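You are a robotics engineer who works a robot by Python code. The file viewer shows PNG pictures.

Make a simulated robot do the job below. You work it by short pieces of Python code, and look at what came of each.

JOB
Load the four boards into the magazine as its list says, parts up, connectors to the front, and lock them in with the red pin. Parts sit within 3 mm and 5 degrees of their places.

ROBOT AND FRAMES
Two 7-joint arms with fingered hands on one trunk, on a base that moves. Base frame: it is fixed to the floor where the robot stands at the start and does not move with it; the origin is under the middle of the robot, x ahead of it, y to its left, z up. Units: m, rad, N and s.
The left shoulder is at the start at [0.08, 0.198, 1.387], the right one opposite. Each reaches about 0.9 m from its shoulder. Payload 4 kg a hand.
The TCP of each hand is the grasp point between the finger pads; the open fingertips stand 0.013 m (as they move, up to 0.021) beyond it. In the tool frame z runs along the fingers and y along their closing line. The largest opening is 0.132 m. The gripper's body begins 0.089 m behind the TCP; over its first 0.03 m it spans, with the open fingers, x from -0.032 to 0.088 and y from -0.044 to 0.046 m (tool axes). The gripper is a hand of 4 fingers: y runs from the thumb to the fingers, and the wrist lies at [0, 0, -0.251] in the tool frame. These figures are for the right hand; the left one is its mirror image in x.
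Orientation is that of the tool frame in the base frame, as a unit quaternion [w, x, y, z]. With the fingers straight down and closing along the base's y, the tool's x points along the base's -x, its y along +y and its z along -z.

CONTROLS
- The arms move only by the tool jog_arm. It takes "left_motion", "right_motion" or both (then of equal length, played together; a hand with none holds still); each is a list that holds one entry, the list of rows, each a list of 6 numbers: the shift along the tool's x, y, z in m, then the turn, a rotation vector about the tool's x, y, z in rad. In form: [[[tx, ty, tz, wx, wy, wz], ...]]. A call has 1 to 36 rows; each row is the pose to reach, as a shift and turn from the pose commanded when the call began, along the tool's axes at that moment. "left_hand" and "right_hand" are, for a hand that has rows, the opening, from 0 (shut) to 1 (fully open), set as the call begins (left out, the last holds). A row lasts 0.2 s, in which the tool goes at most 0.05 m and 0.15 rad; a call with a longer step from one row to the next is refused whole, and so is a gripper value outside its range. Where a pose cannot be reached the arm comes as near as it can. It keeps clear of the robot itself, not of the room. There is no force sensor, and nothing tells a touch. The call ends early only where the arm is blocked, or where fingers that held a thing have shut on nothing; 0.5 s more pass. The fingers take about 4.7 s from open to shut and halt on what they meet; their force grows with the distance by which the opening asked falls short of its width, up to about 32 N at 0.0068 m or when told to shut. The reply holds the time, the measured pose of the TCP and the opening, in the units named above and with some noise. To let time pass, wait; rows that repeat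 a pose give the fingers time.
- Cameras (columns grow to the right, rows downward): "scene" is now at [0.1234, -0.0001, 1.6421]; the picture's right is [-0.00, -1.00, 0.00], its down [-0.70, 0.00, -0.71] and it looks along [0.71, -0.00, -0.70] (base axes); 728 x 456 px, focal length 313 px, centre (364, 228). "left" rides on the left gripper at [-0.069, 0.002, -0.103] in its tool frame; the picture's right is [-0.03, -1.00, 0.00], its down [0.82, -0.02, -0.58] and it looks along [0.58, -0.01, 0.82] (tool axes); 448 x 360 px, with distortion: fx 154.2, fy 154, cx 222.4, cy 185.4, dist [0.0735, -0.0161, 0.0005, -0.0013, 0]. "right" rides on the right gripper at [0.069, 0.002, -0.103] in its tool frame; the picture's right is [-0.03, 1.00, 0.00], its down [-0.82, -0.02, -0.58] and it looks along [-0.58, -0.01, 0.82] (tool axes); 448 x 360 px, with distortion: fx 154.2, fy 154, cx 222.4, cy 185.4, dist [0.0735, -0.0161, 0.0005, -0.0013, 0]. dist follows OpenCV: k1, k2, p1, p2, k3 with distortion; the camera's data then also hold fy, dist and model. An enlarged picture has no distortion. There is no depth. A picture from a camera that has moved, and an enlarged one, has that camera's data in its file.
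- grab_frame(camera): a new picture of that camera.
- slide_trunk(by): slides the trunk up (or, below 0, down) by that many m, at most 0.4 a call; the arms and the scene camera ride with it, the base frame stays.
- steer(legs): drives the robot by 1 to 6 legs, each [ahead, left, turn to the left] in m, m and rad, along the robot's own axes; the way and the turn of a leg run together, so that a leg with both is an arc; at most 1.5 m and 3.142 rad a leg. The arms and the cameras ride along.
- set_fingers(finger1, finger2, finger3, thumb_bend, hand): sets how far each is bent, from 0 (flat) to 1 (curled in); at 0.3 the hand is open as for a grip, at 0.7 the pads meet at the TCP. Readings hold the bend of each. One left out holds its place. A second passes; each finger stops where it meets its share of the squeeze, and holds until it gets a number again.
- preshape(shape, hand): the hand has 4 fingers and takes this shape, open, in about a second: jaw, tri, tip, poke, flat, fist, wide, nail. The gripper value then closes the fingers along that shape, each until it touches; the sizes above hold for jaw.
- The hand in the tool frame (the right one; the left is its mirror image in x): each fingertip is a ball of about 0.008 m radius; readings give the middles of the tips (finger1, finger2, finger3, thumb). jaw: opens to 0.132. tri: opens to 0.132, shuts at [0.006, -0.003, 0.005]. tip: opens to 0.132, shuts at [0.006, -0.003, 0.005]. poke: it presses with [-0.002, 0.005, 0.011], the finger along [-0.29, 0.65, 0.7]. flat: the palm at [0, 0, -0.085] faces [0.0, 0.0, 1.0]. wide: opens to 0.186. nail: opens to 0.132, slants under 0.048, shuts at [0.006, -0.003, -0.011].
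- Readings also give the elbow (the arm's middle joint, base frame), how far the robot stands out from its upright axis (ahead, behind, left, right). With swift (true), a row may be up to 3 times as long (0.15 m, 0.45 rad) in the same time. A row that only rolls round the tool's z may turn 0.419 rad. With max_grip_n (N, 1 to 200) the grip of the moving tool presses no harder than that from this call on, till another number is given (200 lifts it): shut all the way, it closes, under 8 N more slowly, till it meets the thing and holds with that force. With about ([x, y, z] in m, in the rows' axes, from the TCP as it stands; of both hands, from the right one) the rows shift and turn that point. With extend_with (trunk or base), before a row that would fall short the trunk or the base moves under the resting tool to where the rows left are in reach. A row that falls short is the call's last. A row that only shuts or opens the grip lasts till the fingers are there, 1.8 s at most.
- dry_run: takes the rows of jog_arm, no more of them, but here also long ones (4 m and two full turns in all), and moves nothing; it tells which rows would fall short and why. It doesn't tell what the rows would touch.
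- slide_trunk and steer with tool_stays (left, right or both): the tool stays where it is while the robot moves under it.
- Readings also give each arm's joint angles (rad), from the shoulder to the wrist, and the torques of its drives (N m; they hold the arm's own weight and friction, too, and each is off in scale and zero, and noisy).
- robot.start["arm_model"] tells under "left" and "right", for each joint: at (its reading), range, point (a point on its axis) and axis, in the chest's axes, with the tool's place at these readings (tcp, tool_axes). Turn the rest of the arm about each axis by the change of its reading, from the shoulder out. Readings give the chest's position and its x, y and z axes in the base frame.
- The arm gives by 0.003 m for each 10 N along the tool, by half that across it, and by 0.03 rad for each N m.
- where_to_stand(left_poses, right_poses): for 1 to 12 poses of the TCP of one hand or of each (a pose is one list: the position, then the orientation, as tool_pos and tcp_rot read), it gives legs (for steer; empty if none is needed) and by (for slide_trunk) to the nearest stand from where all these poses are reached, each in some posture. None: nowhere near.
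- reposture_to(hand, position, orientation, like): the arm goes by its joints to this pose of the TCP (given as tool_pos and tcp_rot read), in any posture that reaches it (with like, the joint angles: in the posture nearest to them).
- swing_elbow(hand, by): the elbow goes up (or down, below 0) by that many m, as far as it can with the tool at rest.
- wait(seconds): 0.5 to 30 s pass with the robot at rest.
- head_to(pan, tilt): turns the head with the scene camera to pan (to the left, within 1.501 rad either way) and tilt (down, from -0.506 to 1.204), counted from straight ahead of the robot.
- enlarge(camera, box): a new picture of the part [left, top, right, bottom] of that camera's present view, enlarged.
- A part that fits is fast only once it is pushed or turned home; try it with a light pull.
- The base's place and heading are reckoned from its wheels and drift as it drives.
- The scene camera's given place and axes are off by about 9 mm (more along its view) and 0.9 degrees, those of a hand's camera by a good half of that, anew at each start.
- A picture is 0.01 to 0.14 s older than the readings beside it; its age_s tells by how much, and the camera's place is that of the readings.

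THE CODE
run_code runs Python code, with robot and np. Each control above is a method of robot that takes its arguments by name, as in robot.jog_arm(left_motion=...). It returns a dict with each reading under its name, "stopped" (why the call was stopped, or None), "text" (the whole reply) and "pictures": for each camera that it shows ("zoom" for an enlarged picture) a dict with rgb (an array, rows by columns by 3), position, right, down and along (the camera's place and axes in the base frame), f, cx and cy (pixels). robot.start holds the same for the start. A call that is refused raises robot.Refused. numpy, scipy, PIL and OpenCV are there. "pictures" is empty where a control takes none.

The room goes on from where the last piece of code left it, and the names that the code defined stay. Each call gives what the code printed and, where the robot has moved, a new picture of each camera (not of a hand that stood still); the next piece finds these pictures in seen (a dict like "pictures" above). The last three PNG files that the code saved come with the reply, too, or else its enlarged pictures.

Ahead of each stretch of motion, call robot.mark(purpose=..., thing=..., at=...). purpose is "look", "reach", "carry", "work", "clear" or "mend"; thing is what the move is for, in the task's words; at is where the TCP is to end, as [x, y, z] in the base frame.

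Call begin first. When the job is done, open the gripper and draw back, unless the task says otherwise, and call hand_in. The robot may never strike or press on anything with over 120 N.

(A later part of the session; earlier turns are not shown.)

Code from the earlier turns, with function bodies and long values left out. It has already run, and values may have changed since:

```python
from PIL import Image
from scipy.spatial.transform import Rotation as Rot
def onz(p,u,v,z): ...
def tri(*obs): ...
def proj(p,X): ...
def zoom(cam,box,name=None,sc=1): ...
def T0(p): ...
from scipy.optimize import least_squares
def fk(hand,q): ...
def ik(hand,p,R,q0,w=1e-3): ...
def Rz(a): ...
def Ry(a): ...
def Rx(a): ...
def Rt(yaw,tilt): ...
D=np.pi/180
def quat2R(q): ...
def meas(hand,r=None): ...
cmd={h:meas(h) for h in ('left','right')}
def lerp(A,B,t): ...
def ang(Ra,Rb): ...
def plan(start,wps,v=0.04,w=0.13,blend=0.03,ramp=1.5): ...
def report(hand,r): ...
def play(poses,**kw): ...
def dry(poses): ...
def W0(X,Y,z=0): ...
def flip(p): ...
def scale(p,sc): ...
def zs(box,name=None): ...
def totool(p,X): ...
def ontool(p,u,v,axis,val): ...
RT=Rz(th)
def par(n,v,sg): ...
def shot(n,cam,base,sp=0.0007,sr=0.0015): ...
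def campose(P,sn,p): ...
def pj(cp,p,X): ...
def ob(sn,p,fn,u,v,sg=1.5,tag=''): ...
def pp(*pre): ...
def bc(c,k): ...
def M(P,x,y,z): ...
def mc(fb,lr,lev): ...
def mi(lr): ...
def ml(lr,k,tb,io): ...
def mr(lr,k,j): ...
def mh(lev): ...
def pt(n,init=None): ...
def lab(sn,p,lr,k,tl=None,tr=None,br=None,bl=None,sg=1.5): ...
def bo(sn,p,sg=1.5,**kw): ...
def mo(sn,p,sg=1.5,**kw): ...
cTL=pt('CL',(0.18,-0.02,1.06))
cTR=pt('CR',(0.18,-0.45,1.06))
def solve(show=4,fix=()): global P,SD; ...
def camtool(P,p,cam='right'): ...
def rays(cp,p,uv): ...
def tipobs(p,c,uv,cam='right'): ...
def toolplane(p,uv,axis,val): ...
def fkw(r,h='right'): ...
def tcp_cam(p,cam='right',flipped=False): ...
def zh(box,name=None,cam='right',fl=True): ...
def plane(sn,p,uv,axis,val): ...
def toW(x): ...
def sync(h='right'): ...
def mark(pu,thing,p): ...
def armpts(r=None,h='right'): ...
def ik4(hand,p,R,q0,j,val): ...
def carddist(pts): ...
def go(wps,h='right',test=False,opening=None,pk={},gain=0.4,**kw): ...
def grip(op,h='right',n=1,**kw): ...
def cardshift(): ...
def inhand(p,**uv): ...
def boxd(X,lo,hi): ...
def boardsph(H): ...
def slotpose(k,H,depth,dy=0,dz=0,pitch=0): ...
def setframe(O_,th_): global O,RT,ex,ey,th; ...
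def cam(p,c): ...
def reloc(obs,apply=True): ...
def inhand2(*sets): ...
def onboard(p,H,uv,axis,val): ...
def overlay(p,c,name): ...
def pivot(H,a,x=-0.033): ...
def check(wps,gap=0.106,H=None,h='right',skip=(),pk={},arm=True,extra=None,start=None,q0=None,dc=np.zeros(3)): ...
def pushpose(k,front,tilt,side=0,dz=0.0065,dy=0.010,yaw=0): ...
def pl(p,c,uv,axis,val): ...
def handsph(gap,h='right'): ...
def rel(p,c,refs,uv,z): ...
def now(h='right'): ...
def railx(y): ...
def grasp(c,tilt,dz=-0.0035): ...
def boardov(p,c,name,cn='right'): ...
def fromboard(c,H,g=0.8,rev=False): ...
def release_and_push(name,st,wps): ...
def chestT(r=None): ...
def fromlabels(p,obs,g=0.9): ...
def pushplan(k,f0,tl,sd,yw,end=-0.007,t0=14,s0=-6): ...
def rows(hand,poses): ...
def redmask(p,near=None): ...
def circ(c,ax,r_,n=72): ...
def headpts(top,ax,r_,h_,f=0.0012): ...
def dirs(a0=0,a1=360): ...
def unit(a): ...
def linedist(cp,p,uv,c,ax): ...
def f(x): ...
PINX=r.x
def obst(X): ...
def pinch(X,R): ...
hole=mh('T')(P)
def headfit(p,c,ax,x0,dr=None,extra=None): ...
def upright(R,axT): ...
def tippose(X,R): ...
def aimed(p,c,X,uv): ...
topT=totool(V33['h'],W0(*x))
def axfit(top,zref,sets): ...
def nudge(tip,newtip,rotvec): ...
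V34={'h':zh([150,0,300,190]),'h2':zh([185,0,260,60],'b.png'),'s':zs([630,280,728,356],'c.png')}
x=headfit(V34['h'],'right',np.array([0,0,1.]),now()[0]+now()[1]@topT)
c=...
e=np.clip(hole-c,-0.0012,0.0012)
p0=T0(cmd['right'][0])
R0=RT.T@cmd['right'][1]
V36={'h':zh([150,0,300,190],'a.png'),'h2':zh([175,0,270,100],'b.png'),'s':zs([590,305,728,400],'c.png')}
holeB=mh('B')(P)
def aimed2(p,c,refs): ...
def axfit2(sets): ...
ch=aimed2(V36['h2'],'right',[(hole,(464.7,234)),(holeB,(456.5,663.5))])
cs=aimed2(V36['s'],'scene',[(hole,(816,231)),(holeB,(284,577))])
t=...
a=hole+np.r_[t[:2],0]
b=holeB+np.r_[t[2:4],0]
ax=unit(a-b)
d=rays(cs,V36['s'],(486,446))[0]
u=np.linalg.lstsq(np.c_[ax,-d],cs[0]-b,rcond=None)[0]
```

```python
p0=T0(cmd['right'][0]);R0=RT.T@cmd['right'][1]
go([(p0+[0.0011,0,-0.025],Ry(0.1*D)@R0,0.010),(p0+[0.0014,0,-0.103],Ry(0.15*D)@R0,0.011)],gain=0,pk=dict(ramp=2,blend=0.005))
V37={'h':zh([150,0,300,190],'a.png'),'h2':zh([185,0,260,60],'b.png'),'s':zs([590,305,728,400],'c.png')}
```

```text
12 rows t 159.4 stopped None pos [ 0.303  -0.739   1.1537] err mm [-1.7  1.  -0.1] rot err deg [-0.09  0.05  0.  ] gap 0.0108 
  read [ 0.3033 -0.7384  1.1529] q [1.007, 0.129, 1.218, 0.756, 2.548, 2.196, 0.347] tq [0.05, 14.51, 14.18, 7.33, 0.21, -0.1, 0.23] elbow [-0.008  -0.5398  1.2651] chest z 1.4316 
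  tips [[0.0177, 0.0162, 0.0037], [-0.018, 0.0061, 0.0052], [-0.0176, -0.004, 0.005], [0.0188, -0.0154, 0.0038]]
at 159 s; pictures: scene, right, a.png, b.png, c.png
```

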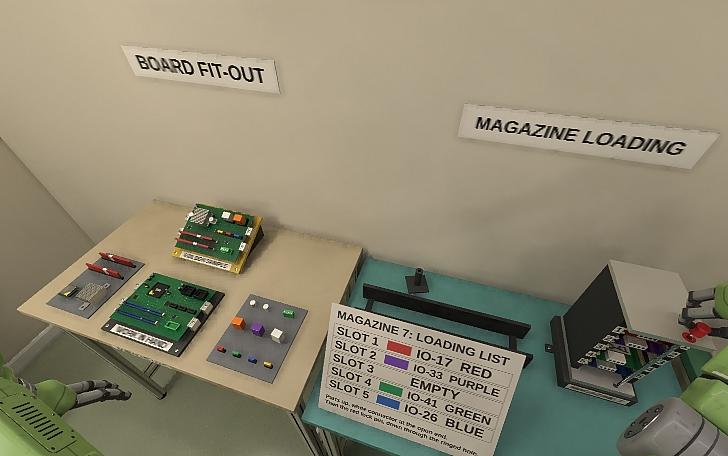

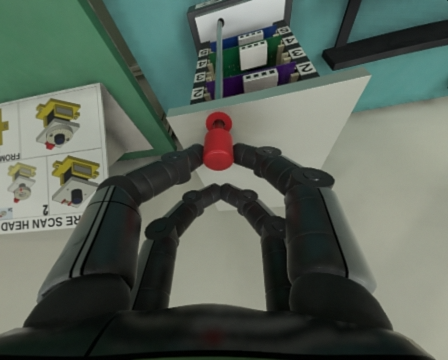

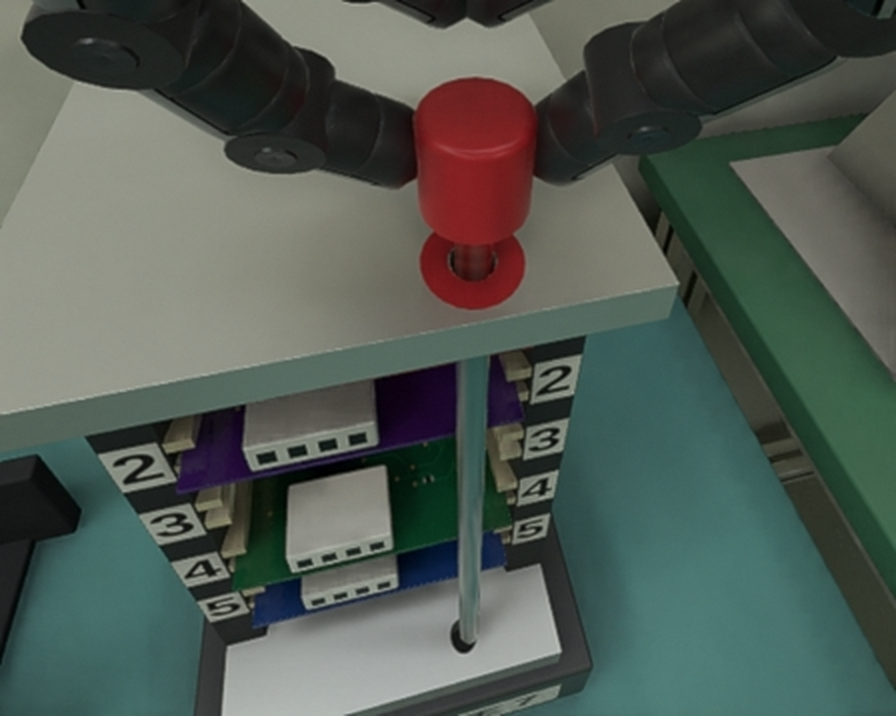

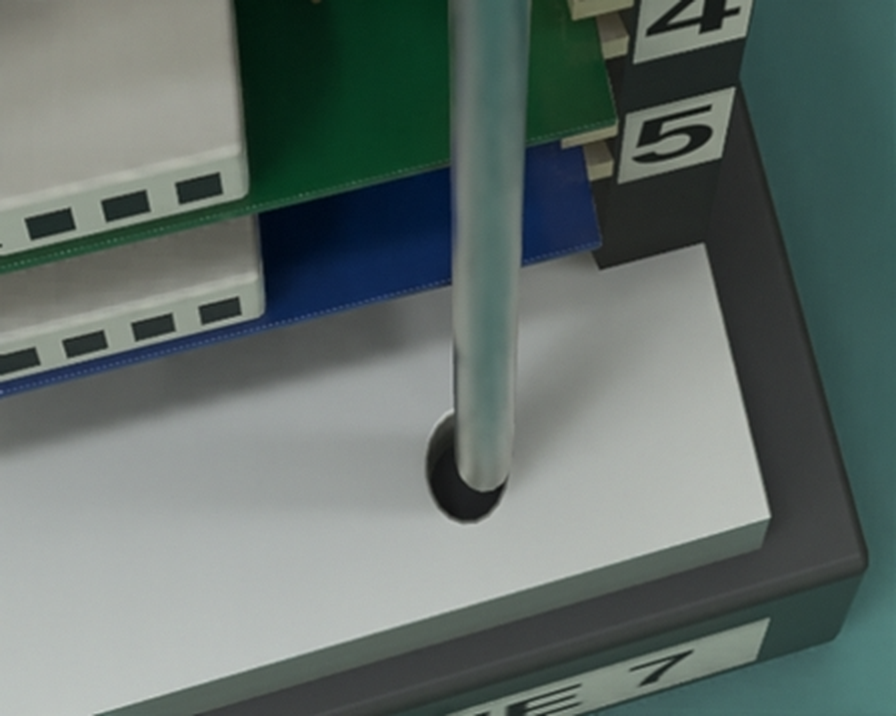

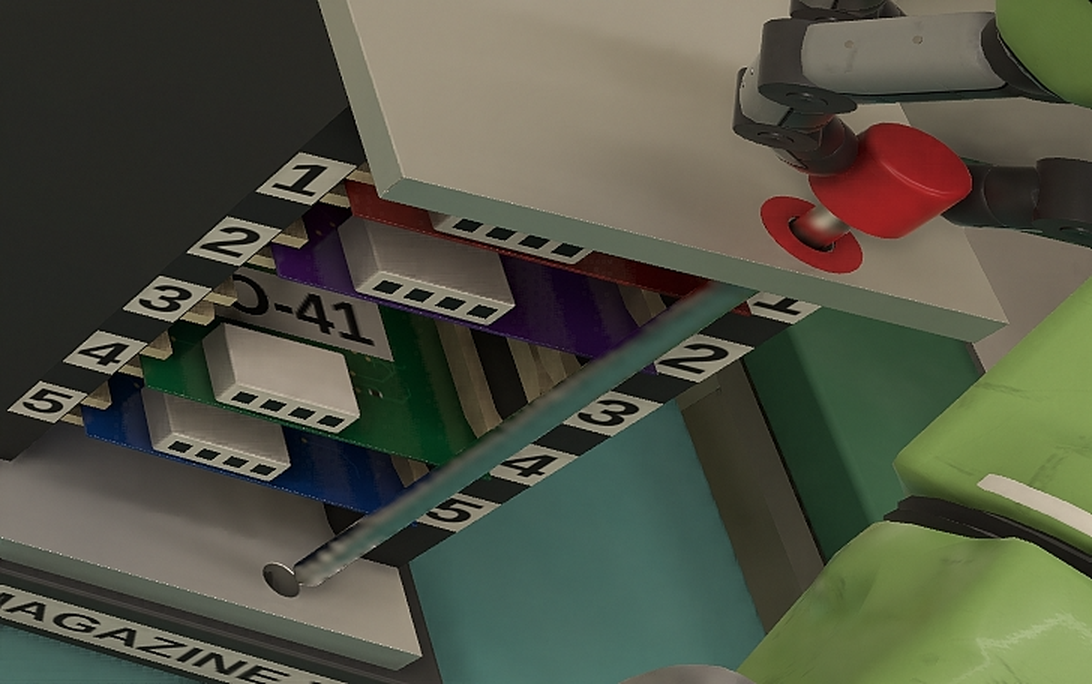

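```python
ch=aimed2(V37['h2'],'right',[(holeB,(466.5,464.5))]);ch2=aimed2(V37['h'],'right',[(hole,(472.5,262))]);cs=aimed2(V37['s'],'scene',[(hole,(811.5,234)),(holeB,(282,579))])
t=axfit2([(ch,V37['h2'],[(453,300),(518,300),(455,420),(513,420)]),(ch2,V37['h'],[(454,255),(492,255)]),(cs,V37['s'],[(704,288),(746,297),(325,543),(352,563)])])
a=hole+np.r_[t[:2],0];b=holeB+np.r_[t[2:4],0];ax=unit(a-b)
d=rays(cs,V37['s'],(307,574))[0];u=np.linalg.lstsq(np.c_[ax,-d],cs[0]-b,rcond=None)[0];print('tip above bottom plate',u[0]-0.002)
hb=(now()[0]+now()[1]@topT)[2]-PINX[6]-hole[2];print('head gap',hb)
rv=np.cross(ax,[0,0,1]);print(rv/D)
if np.linalg.norm(rv)<1.2*D:
    w1=nudge(a,a*0.4+hole*0.6,rv);w=[(w1[0]+[0,0,-0.005],w1[1],0.002),(w1[0]+[0,0,-0.0135],w1[1],0.003)]
    go(w,gain=0,pk=dict(blend=0.001))
    V38={'h':zh([150,0,300,190],'a.png'),'h2':zh([185,0,260,60],'b.png'),'s':zs([590,305,728,400],'c.png')}
```

```text
at top hole [ 0.05 -0.06] at bottom hole [-1.9  -1.84] r 0.0038 res [ 0.15  0.03 -0.03  0.08  0.13  0.17 -0.52 -0.53  0.28  0.25]
tip above bottom plate 0.009306790080883977
head gap 0.018447055884565078
[ 0.3951 -0.4345  0.    ]
7 rows t 161.1 stopped None pos [ 0.3025 -0.7397  1.1402] err mm [-1.8  0.6 -0.3] rot err deg [-0.24  0.08 -0.02] gap 0.0108 
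  read [ 0.303  -0.7375  1.1402] q [1.012, 0.108, 1.194, 0.78, 2.578, 2.159, 0.363] tq [0.66, 14.34, 14.47, 7.51, 0.24, -0.13, 0.16] elbow [-0.0094 -0.5414  1.2576] chest z 1.4316 
  tips [[0.0177, 0.0162, 0.0037], [-0.018, 0.0061, 0.0052], [-0.0176, -0.004, 0.005], [0.0188, -0.0154, 0.0038]]
at 161 s; pictures: scene, right, a.png, b.png, c.png
```

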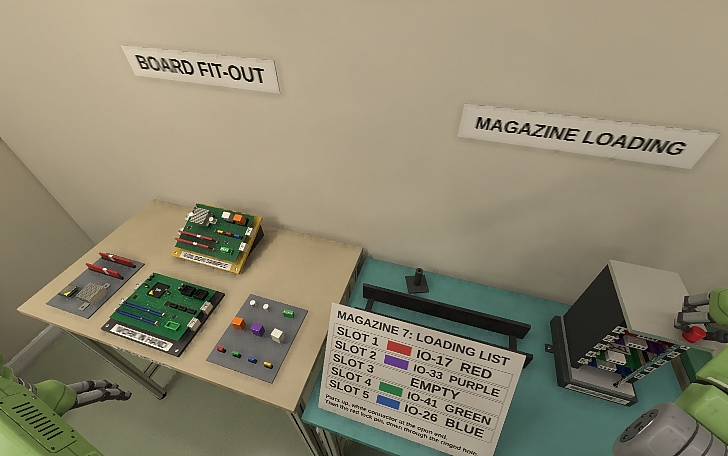

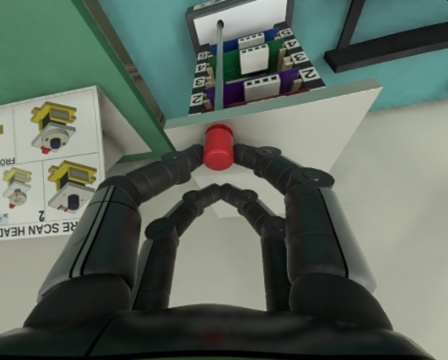

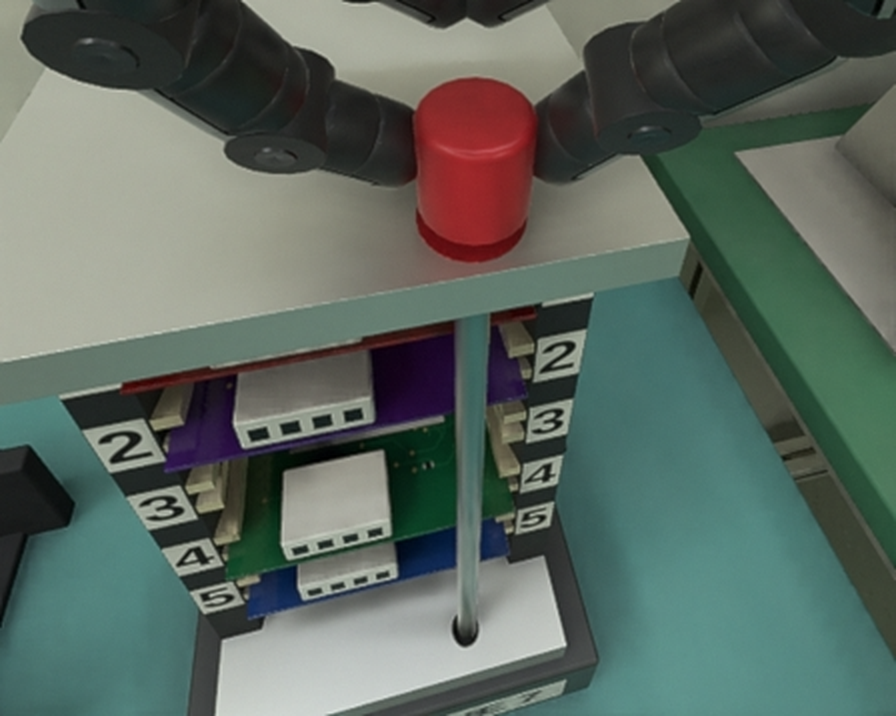

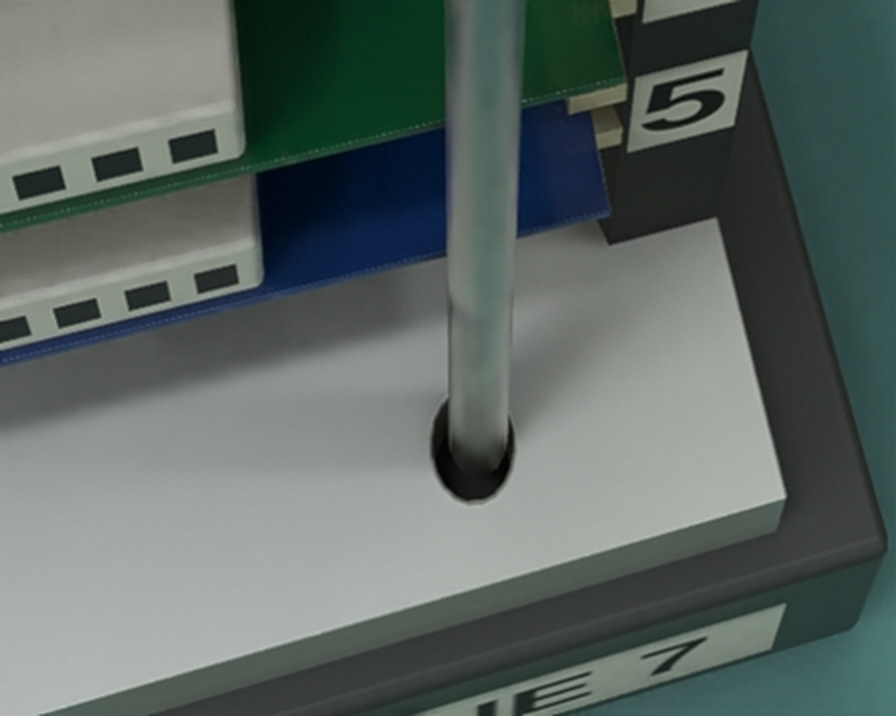

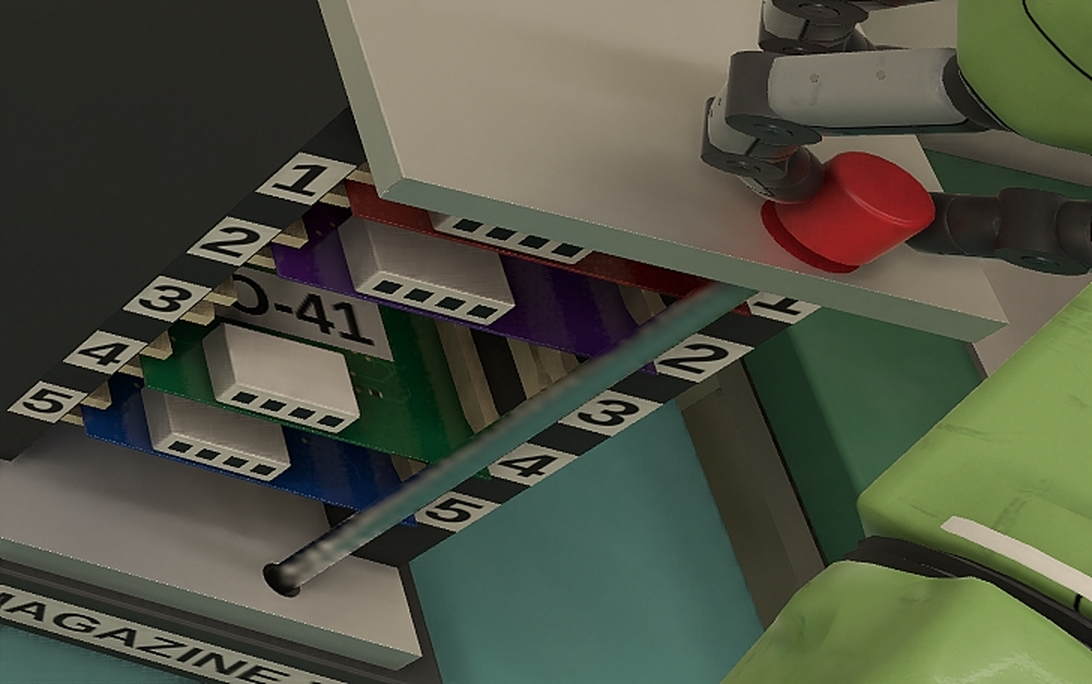

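```python
p0=T0(cmd['right'][0]);R0=RT.T@cmd['right'][1]
go([(p0+[0,0,-0.0068],R0,0.003)],gain=0)
V39={'h':zh([175,95,265,180],'a.png'),'h2':zh([185,0,260,60],'b.png'),'s':zs([590,305,728,400],'c.png')}
```

```text
4 rows t 162.4 stopped None pos [ 0.3023 -0.7394  1.1352] err mm [-2.   0.9  1.5] rot err deg [-0.28  0.05 -0.05] gap 0.0109 
  read [ 0.303  -0.7383  1.1352] q [1.012, 0.105, 1.183, 0.787, 2.587, 2.143, 0.37] tq [0.81, 13.98, 12.84, 5.99, 0.05, -0.1, 0.19] elbow [-0.0104 -0.5404  1.2539] chest z 1.4317 
  tips [[0.0177, 0.0162, 0.0037], [-0.018, 0.0061, 0.0052], [-0.0176, -0.004, 0.005], [0.0182, -0.0151, 0.0037]]
at 162 s; pictures: scene, right, a.png, b.png, c.png
```

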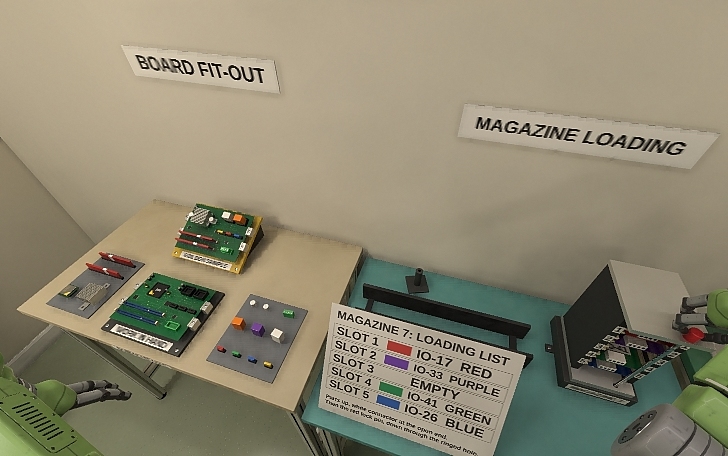

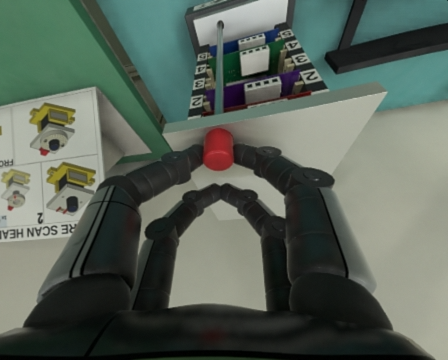

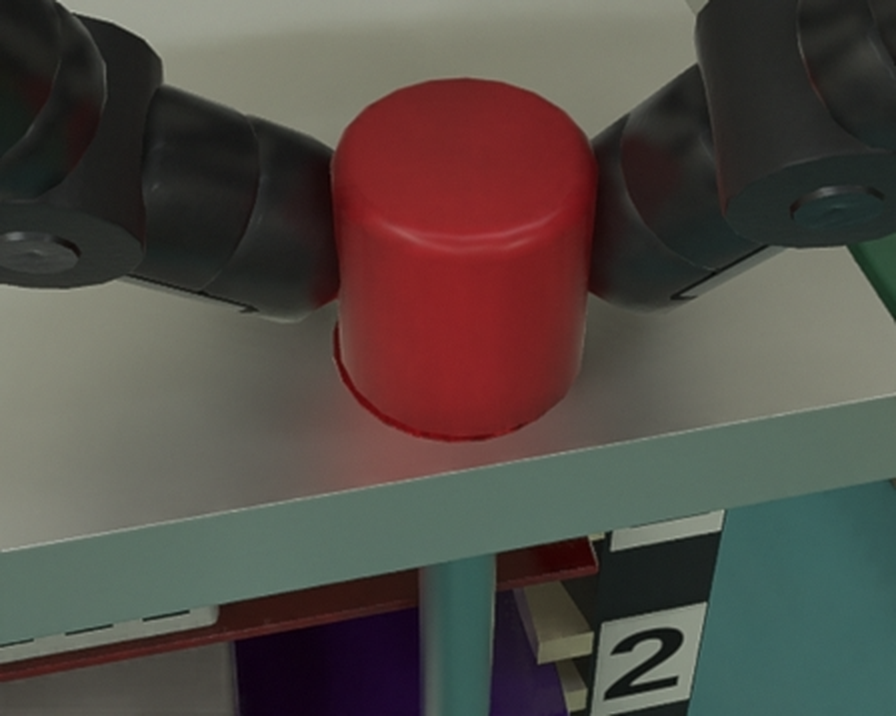

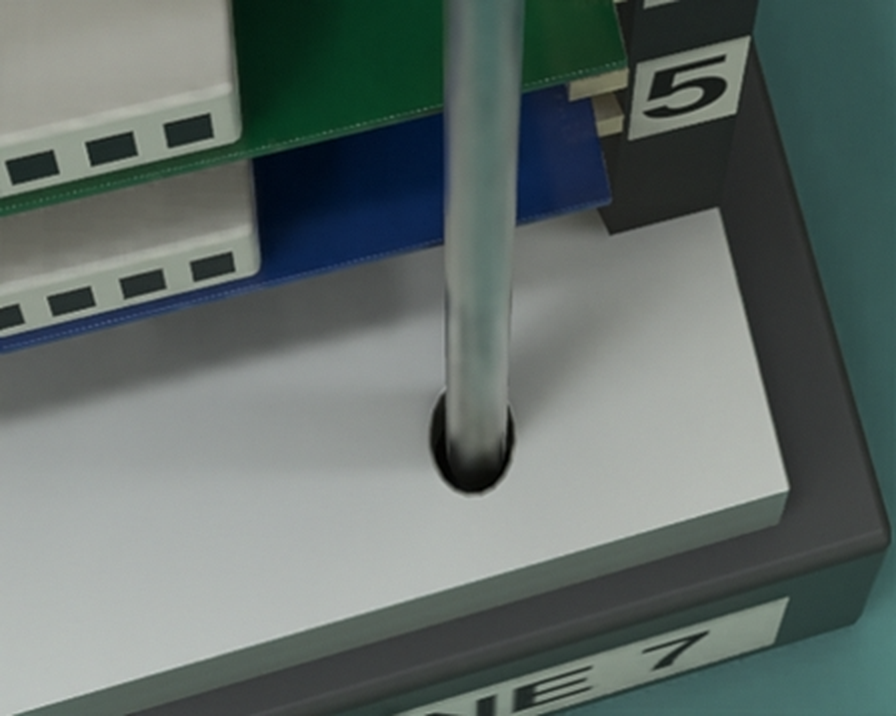

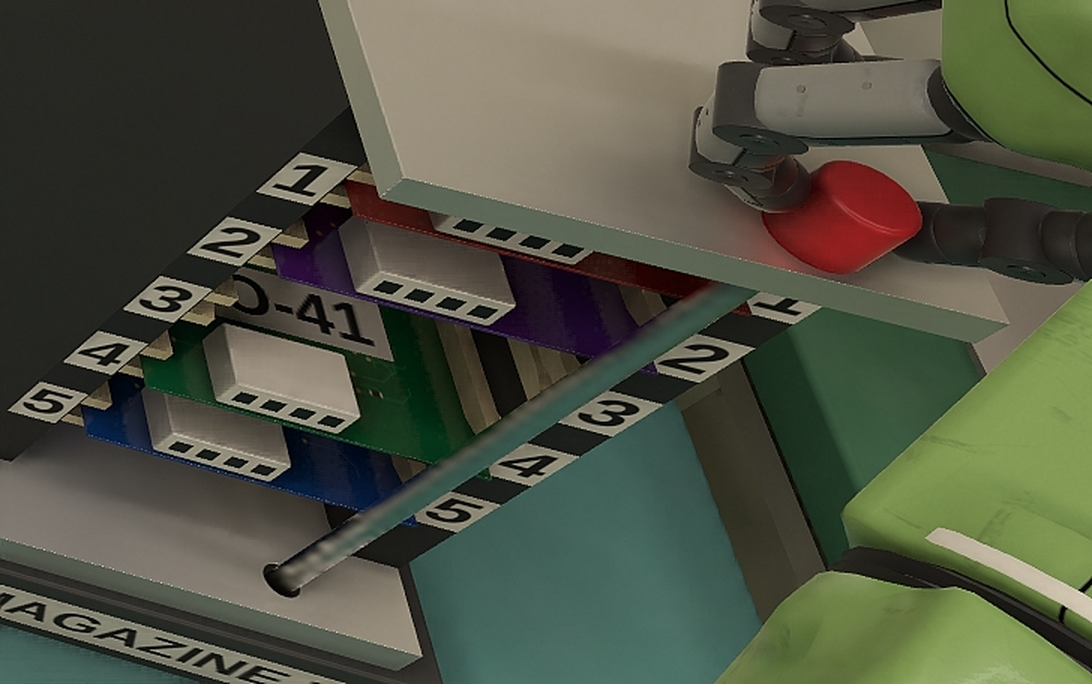

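```python
p0=T0(cmd['right'][0]);R0=RT.T@cmd['right'][1]
wps=[(p0+[-0.006,0,0.045],R0,0.02,0.02),((0.17,-0.72,1.19),Rt(-5*D,24*D),0.035)]
mark('clear','red pin',wps[-1][0])
grip(0.5)
if go(wps,test=True): go(wps,opening=1.0)
V40={'h':zh([140,30,320,190],'a.png'),'s':zs([560,300,728,410],'b.png'),'c':zs([300,250,560,456],'c.png')}
print(pj(cam(V40['c'],'scene'),V40['c'],np.array([cTL(P),cTR(P),[0.4802,-0.2011,0.8764]])))
```

```text
grip t 164.8 None gap 0.0673 [[0.0179, 0.0458, 0.0053], [-0.0183, 0.041, 0.004], [-0.0189, -0.0403, 0.0051], [0.0177, -0.041, 0.0051]] [ 0.3024 -0.7408  1.1341]
8 rows: every row is in reach

8 rows t 166.9 stopped None pos [ 0.1699 -0.7196  1.1892] err mm [-0.1  0.4 -0.8] rot err deg [-0.17 -0.2  -0.04] gap 0.1317 
  read [ 0.1701 -0.7193  1.1897] q [1.236, -0.335, 1.539, 1.093, 2.402, 2.613, -0.152] tq [0.64, 9.35, 13.09, 5.63, 0.14, 0.23, 0.14] elbow [-0.0872 -0.51    1.2402] chest z 1.428 
  tips [[0.0175, 0.0735, 0.0051], [-0.0178, 0.0735, 0.0048], [-0.0179, -0.0741, 0.0064], [0.0185, -0.0736, 0.0046]]
[[221.5889 170.4953]
 [867.0698 349.3783]
 [511.8492  66.0521]]
at 167 s; pictures: scene, right, a.png, b.png, c.png
```

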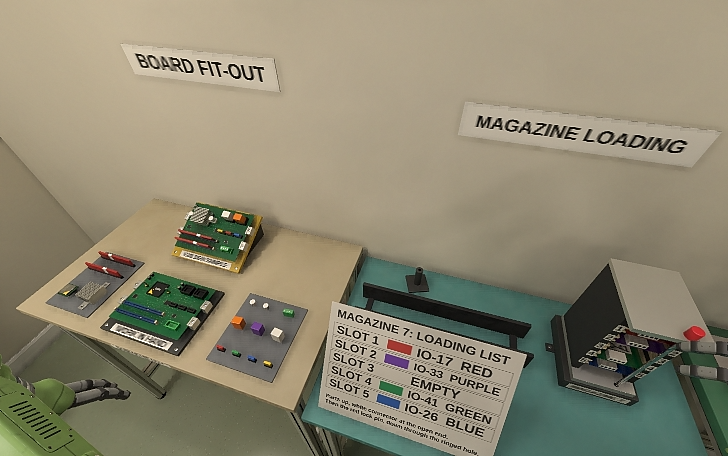

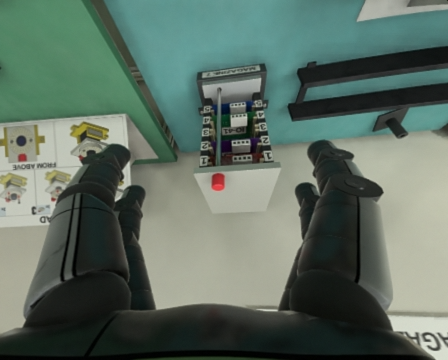

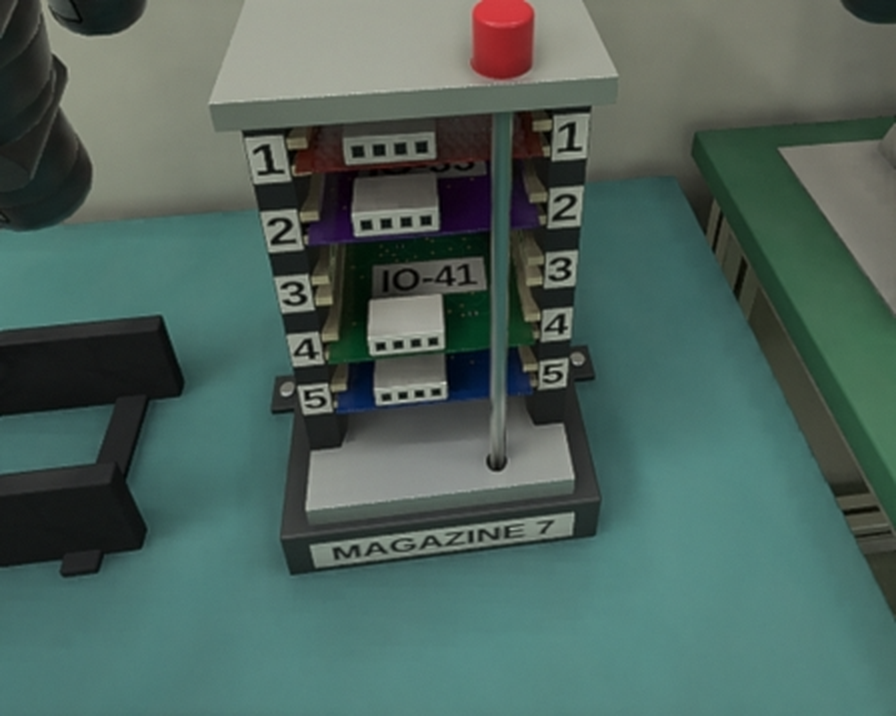

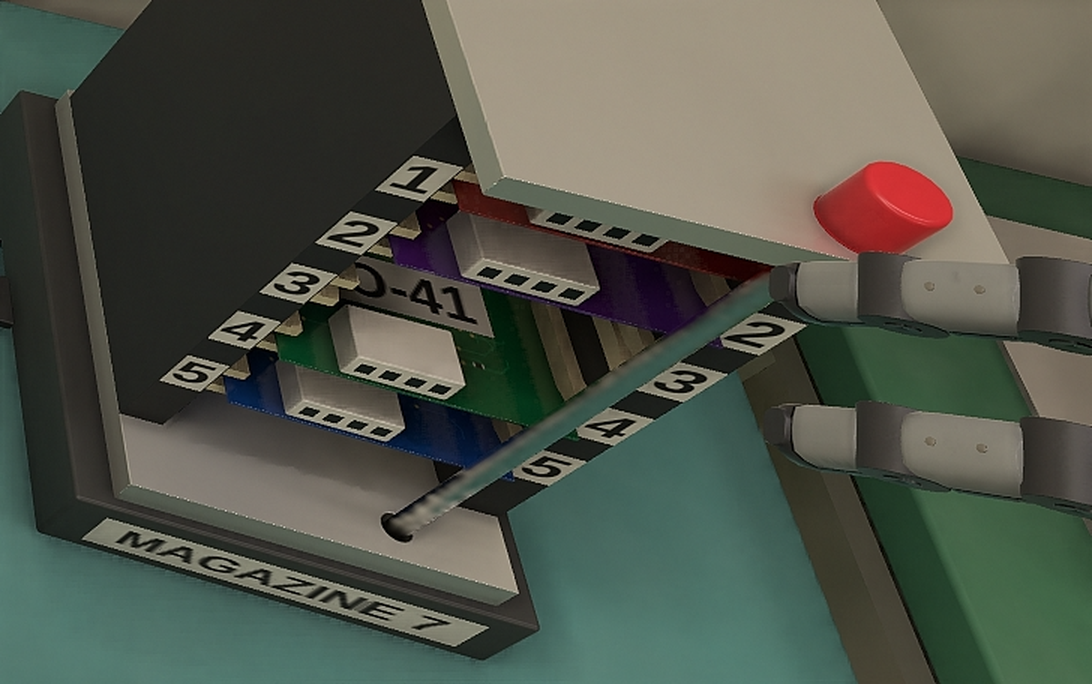

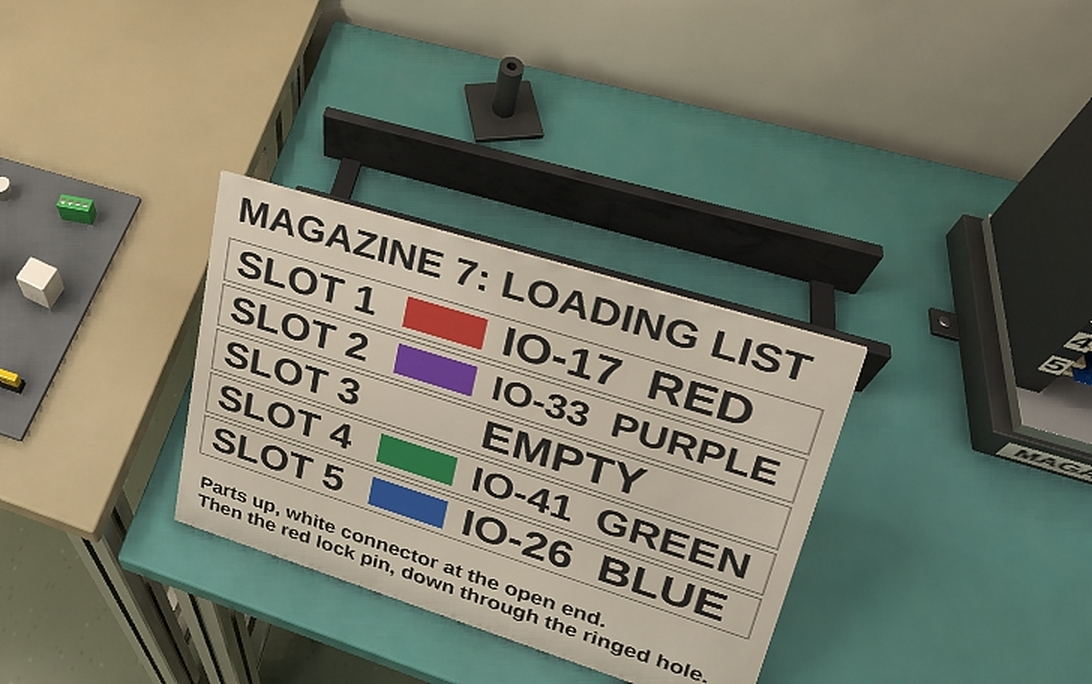

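```python
p=V40['h'];cp=aimed2(p,'right',[(mc(*'FLT')(P),(210,104)),(mc(*'FRT')(P),(618,75)),(mc(*'FLB')(P),(306,511)),(mc(*'FRB')(P),(574,479)),(ml('L',2,'b','o')(P),(267,252)),(ml('R',2,'b','o')(P),(578,224)),(ml('L',5,'b','o')(P),(302,414)),(ml('R',5,'b','o')(P),(566,387))])
for k,uv in {1:[(296,172),(543,156)],2:[(309,245),(539,226)],4:[(327,364),(536,342)],5:[(336,413),(533,393)]}.items():
    d=rays(cp,p,uv);z=P['Mz']+(3-k)*0.04-0.0007;X=cp[0]+d*((z-cp[0][2])/d[:,2])[:,None]-M(P,0,0,0);print(k,(X[:,:2]*1000).round(1).tolist())
q=zh([190,150,250,205],'a.png')
headfit(V40['s'],'scene',np.array([0,0,1.]),hole+[0,0,PINX[6]],dr=dirs(130,400))
```

```text
1 [[-9.0, 50.2], [-10.9, -48.9]]
2 [[-9.6, 49.9], [-10.2, -48.8]]
4 [[-9.3, 51.0], [-9.1, -50.4]]
5 [[-8.9, 50.9], [-9.7, -50.1]]
head [ 0.273  -0.7247  1.1459] [-11.7  12.8  13. ] res 0.9
at 167 s; pictures: a.png
```

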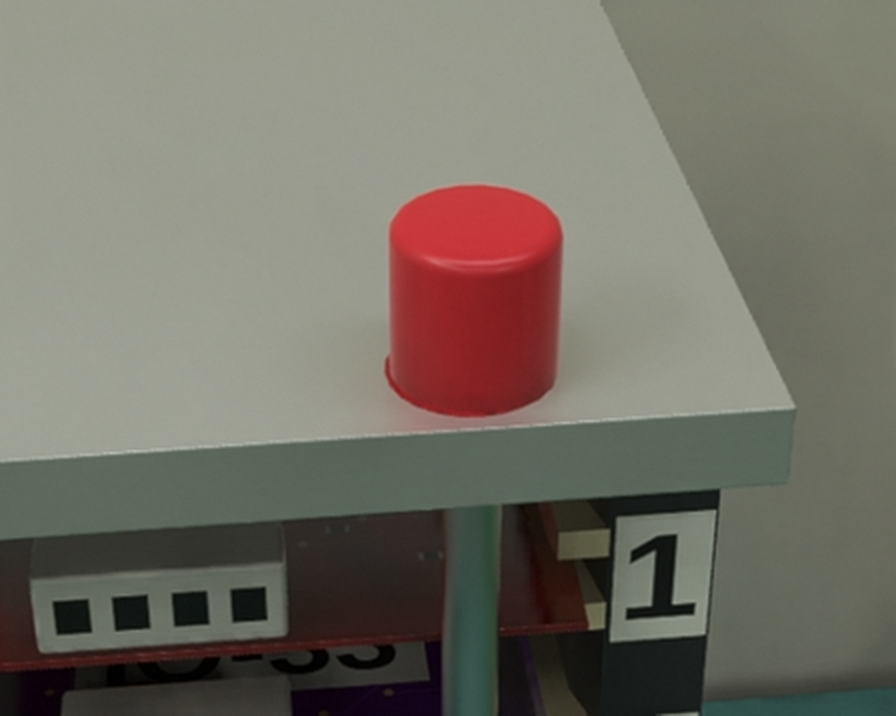

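```python
A=zh([235,100,295,168],'a.png');B=zh([180,100,240,168],'b.png')
for p,sy in((A,1),(B,-1)):
    cp=cam(p,'right');lr='L' if sy>0 else 'R'
    for k in(1,2,4,5): print(lr,k,'label',pj(cp,p,ml(lr,k,'b','i')(P)).round(1),'corner at -8.5 (lower edge)',pj(cp,p,M(P,-0.0085,sy*0.05,(3-k)*0.04-0.0014)).round(1),'at -11.5',pj(cp,p,M(P,-0.0115,sy*0.05,(3-k)*0.04-0.0014)).round(1))
for p,n in((A,'a.png'),(B,'b.png')): Image.fromarray((255*(p['rgb']/255)**0.6).astype(np.uint8)).save(n)
```

```text
L 1 label [465.4 181.8] corner at -8.5 (lower edge) [479.5 164.9] at -11.5 [477.6 176.9]
L 2 label [493.6 339.2] corner at -8.5 (lower edge) [507.8 329.2] at -11.5 [506.3 341.8]
L 4 label [540.4 601.1] corner at -8.5 (lower edge) [554.4 600.6] at -11.5 [553.5 613.8]
L 5 label [560.1 711.1] corner at -8.5 (lower edge) [573.9 714. ] at -11.5 [573.2 727.2]
R 1 label [481.  133.7] corner at -8.5 (lower edge) [466.7 119.5] at -11.5 [469.9 130.7]
R 2 label [471.5 289.4] corner at -8.5 (lower edge) [457.7 282. ] at -11.5 [460.7 293.8]
R 4 label [455.7 549.8] corner at -8.5 (lower edge) [442.9 552.1] at -11.5 [445.4 564.5]
R 5 label [449.  659.7] corner at -8.5 (lower edge) [436.7 665.4] at -11.5 [439. 678.]
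at 167 s; pictures: a.png, b.png
```

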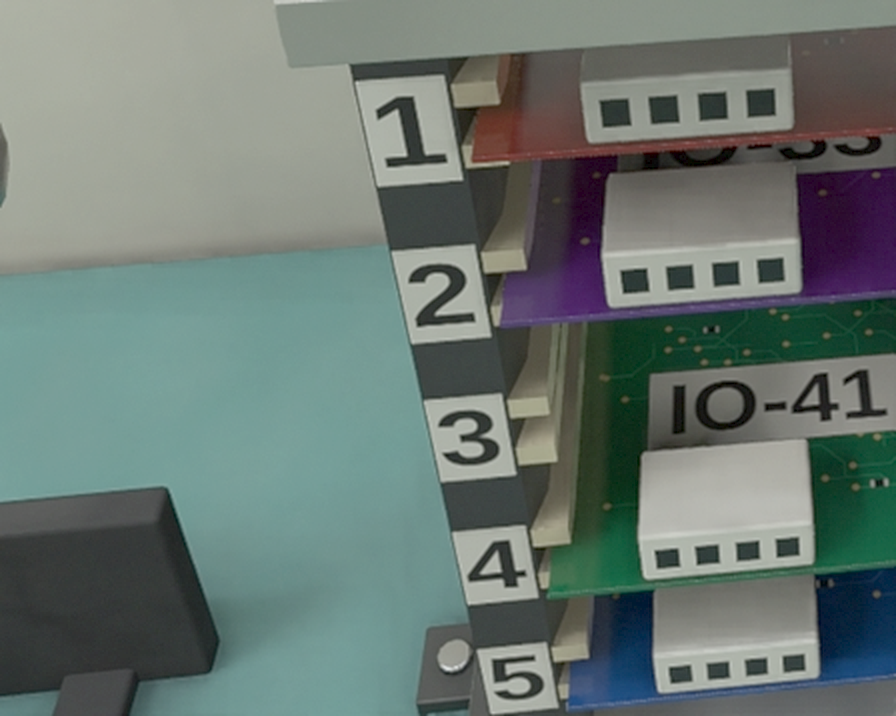

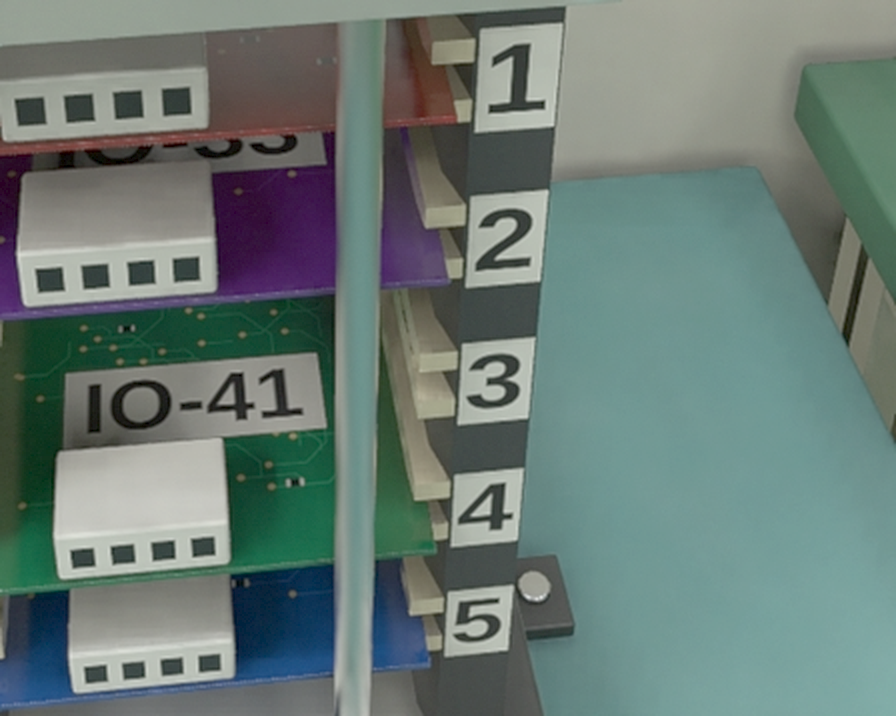

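Request:
hand_in()

```text
Handed in.
```

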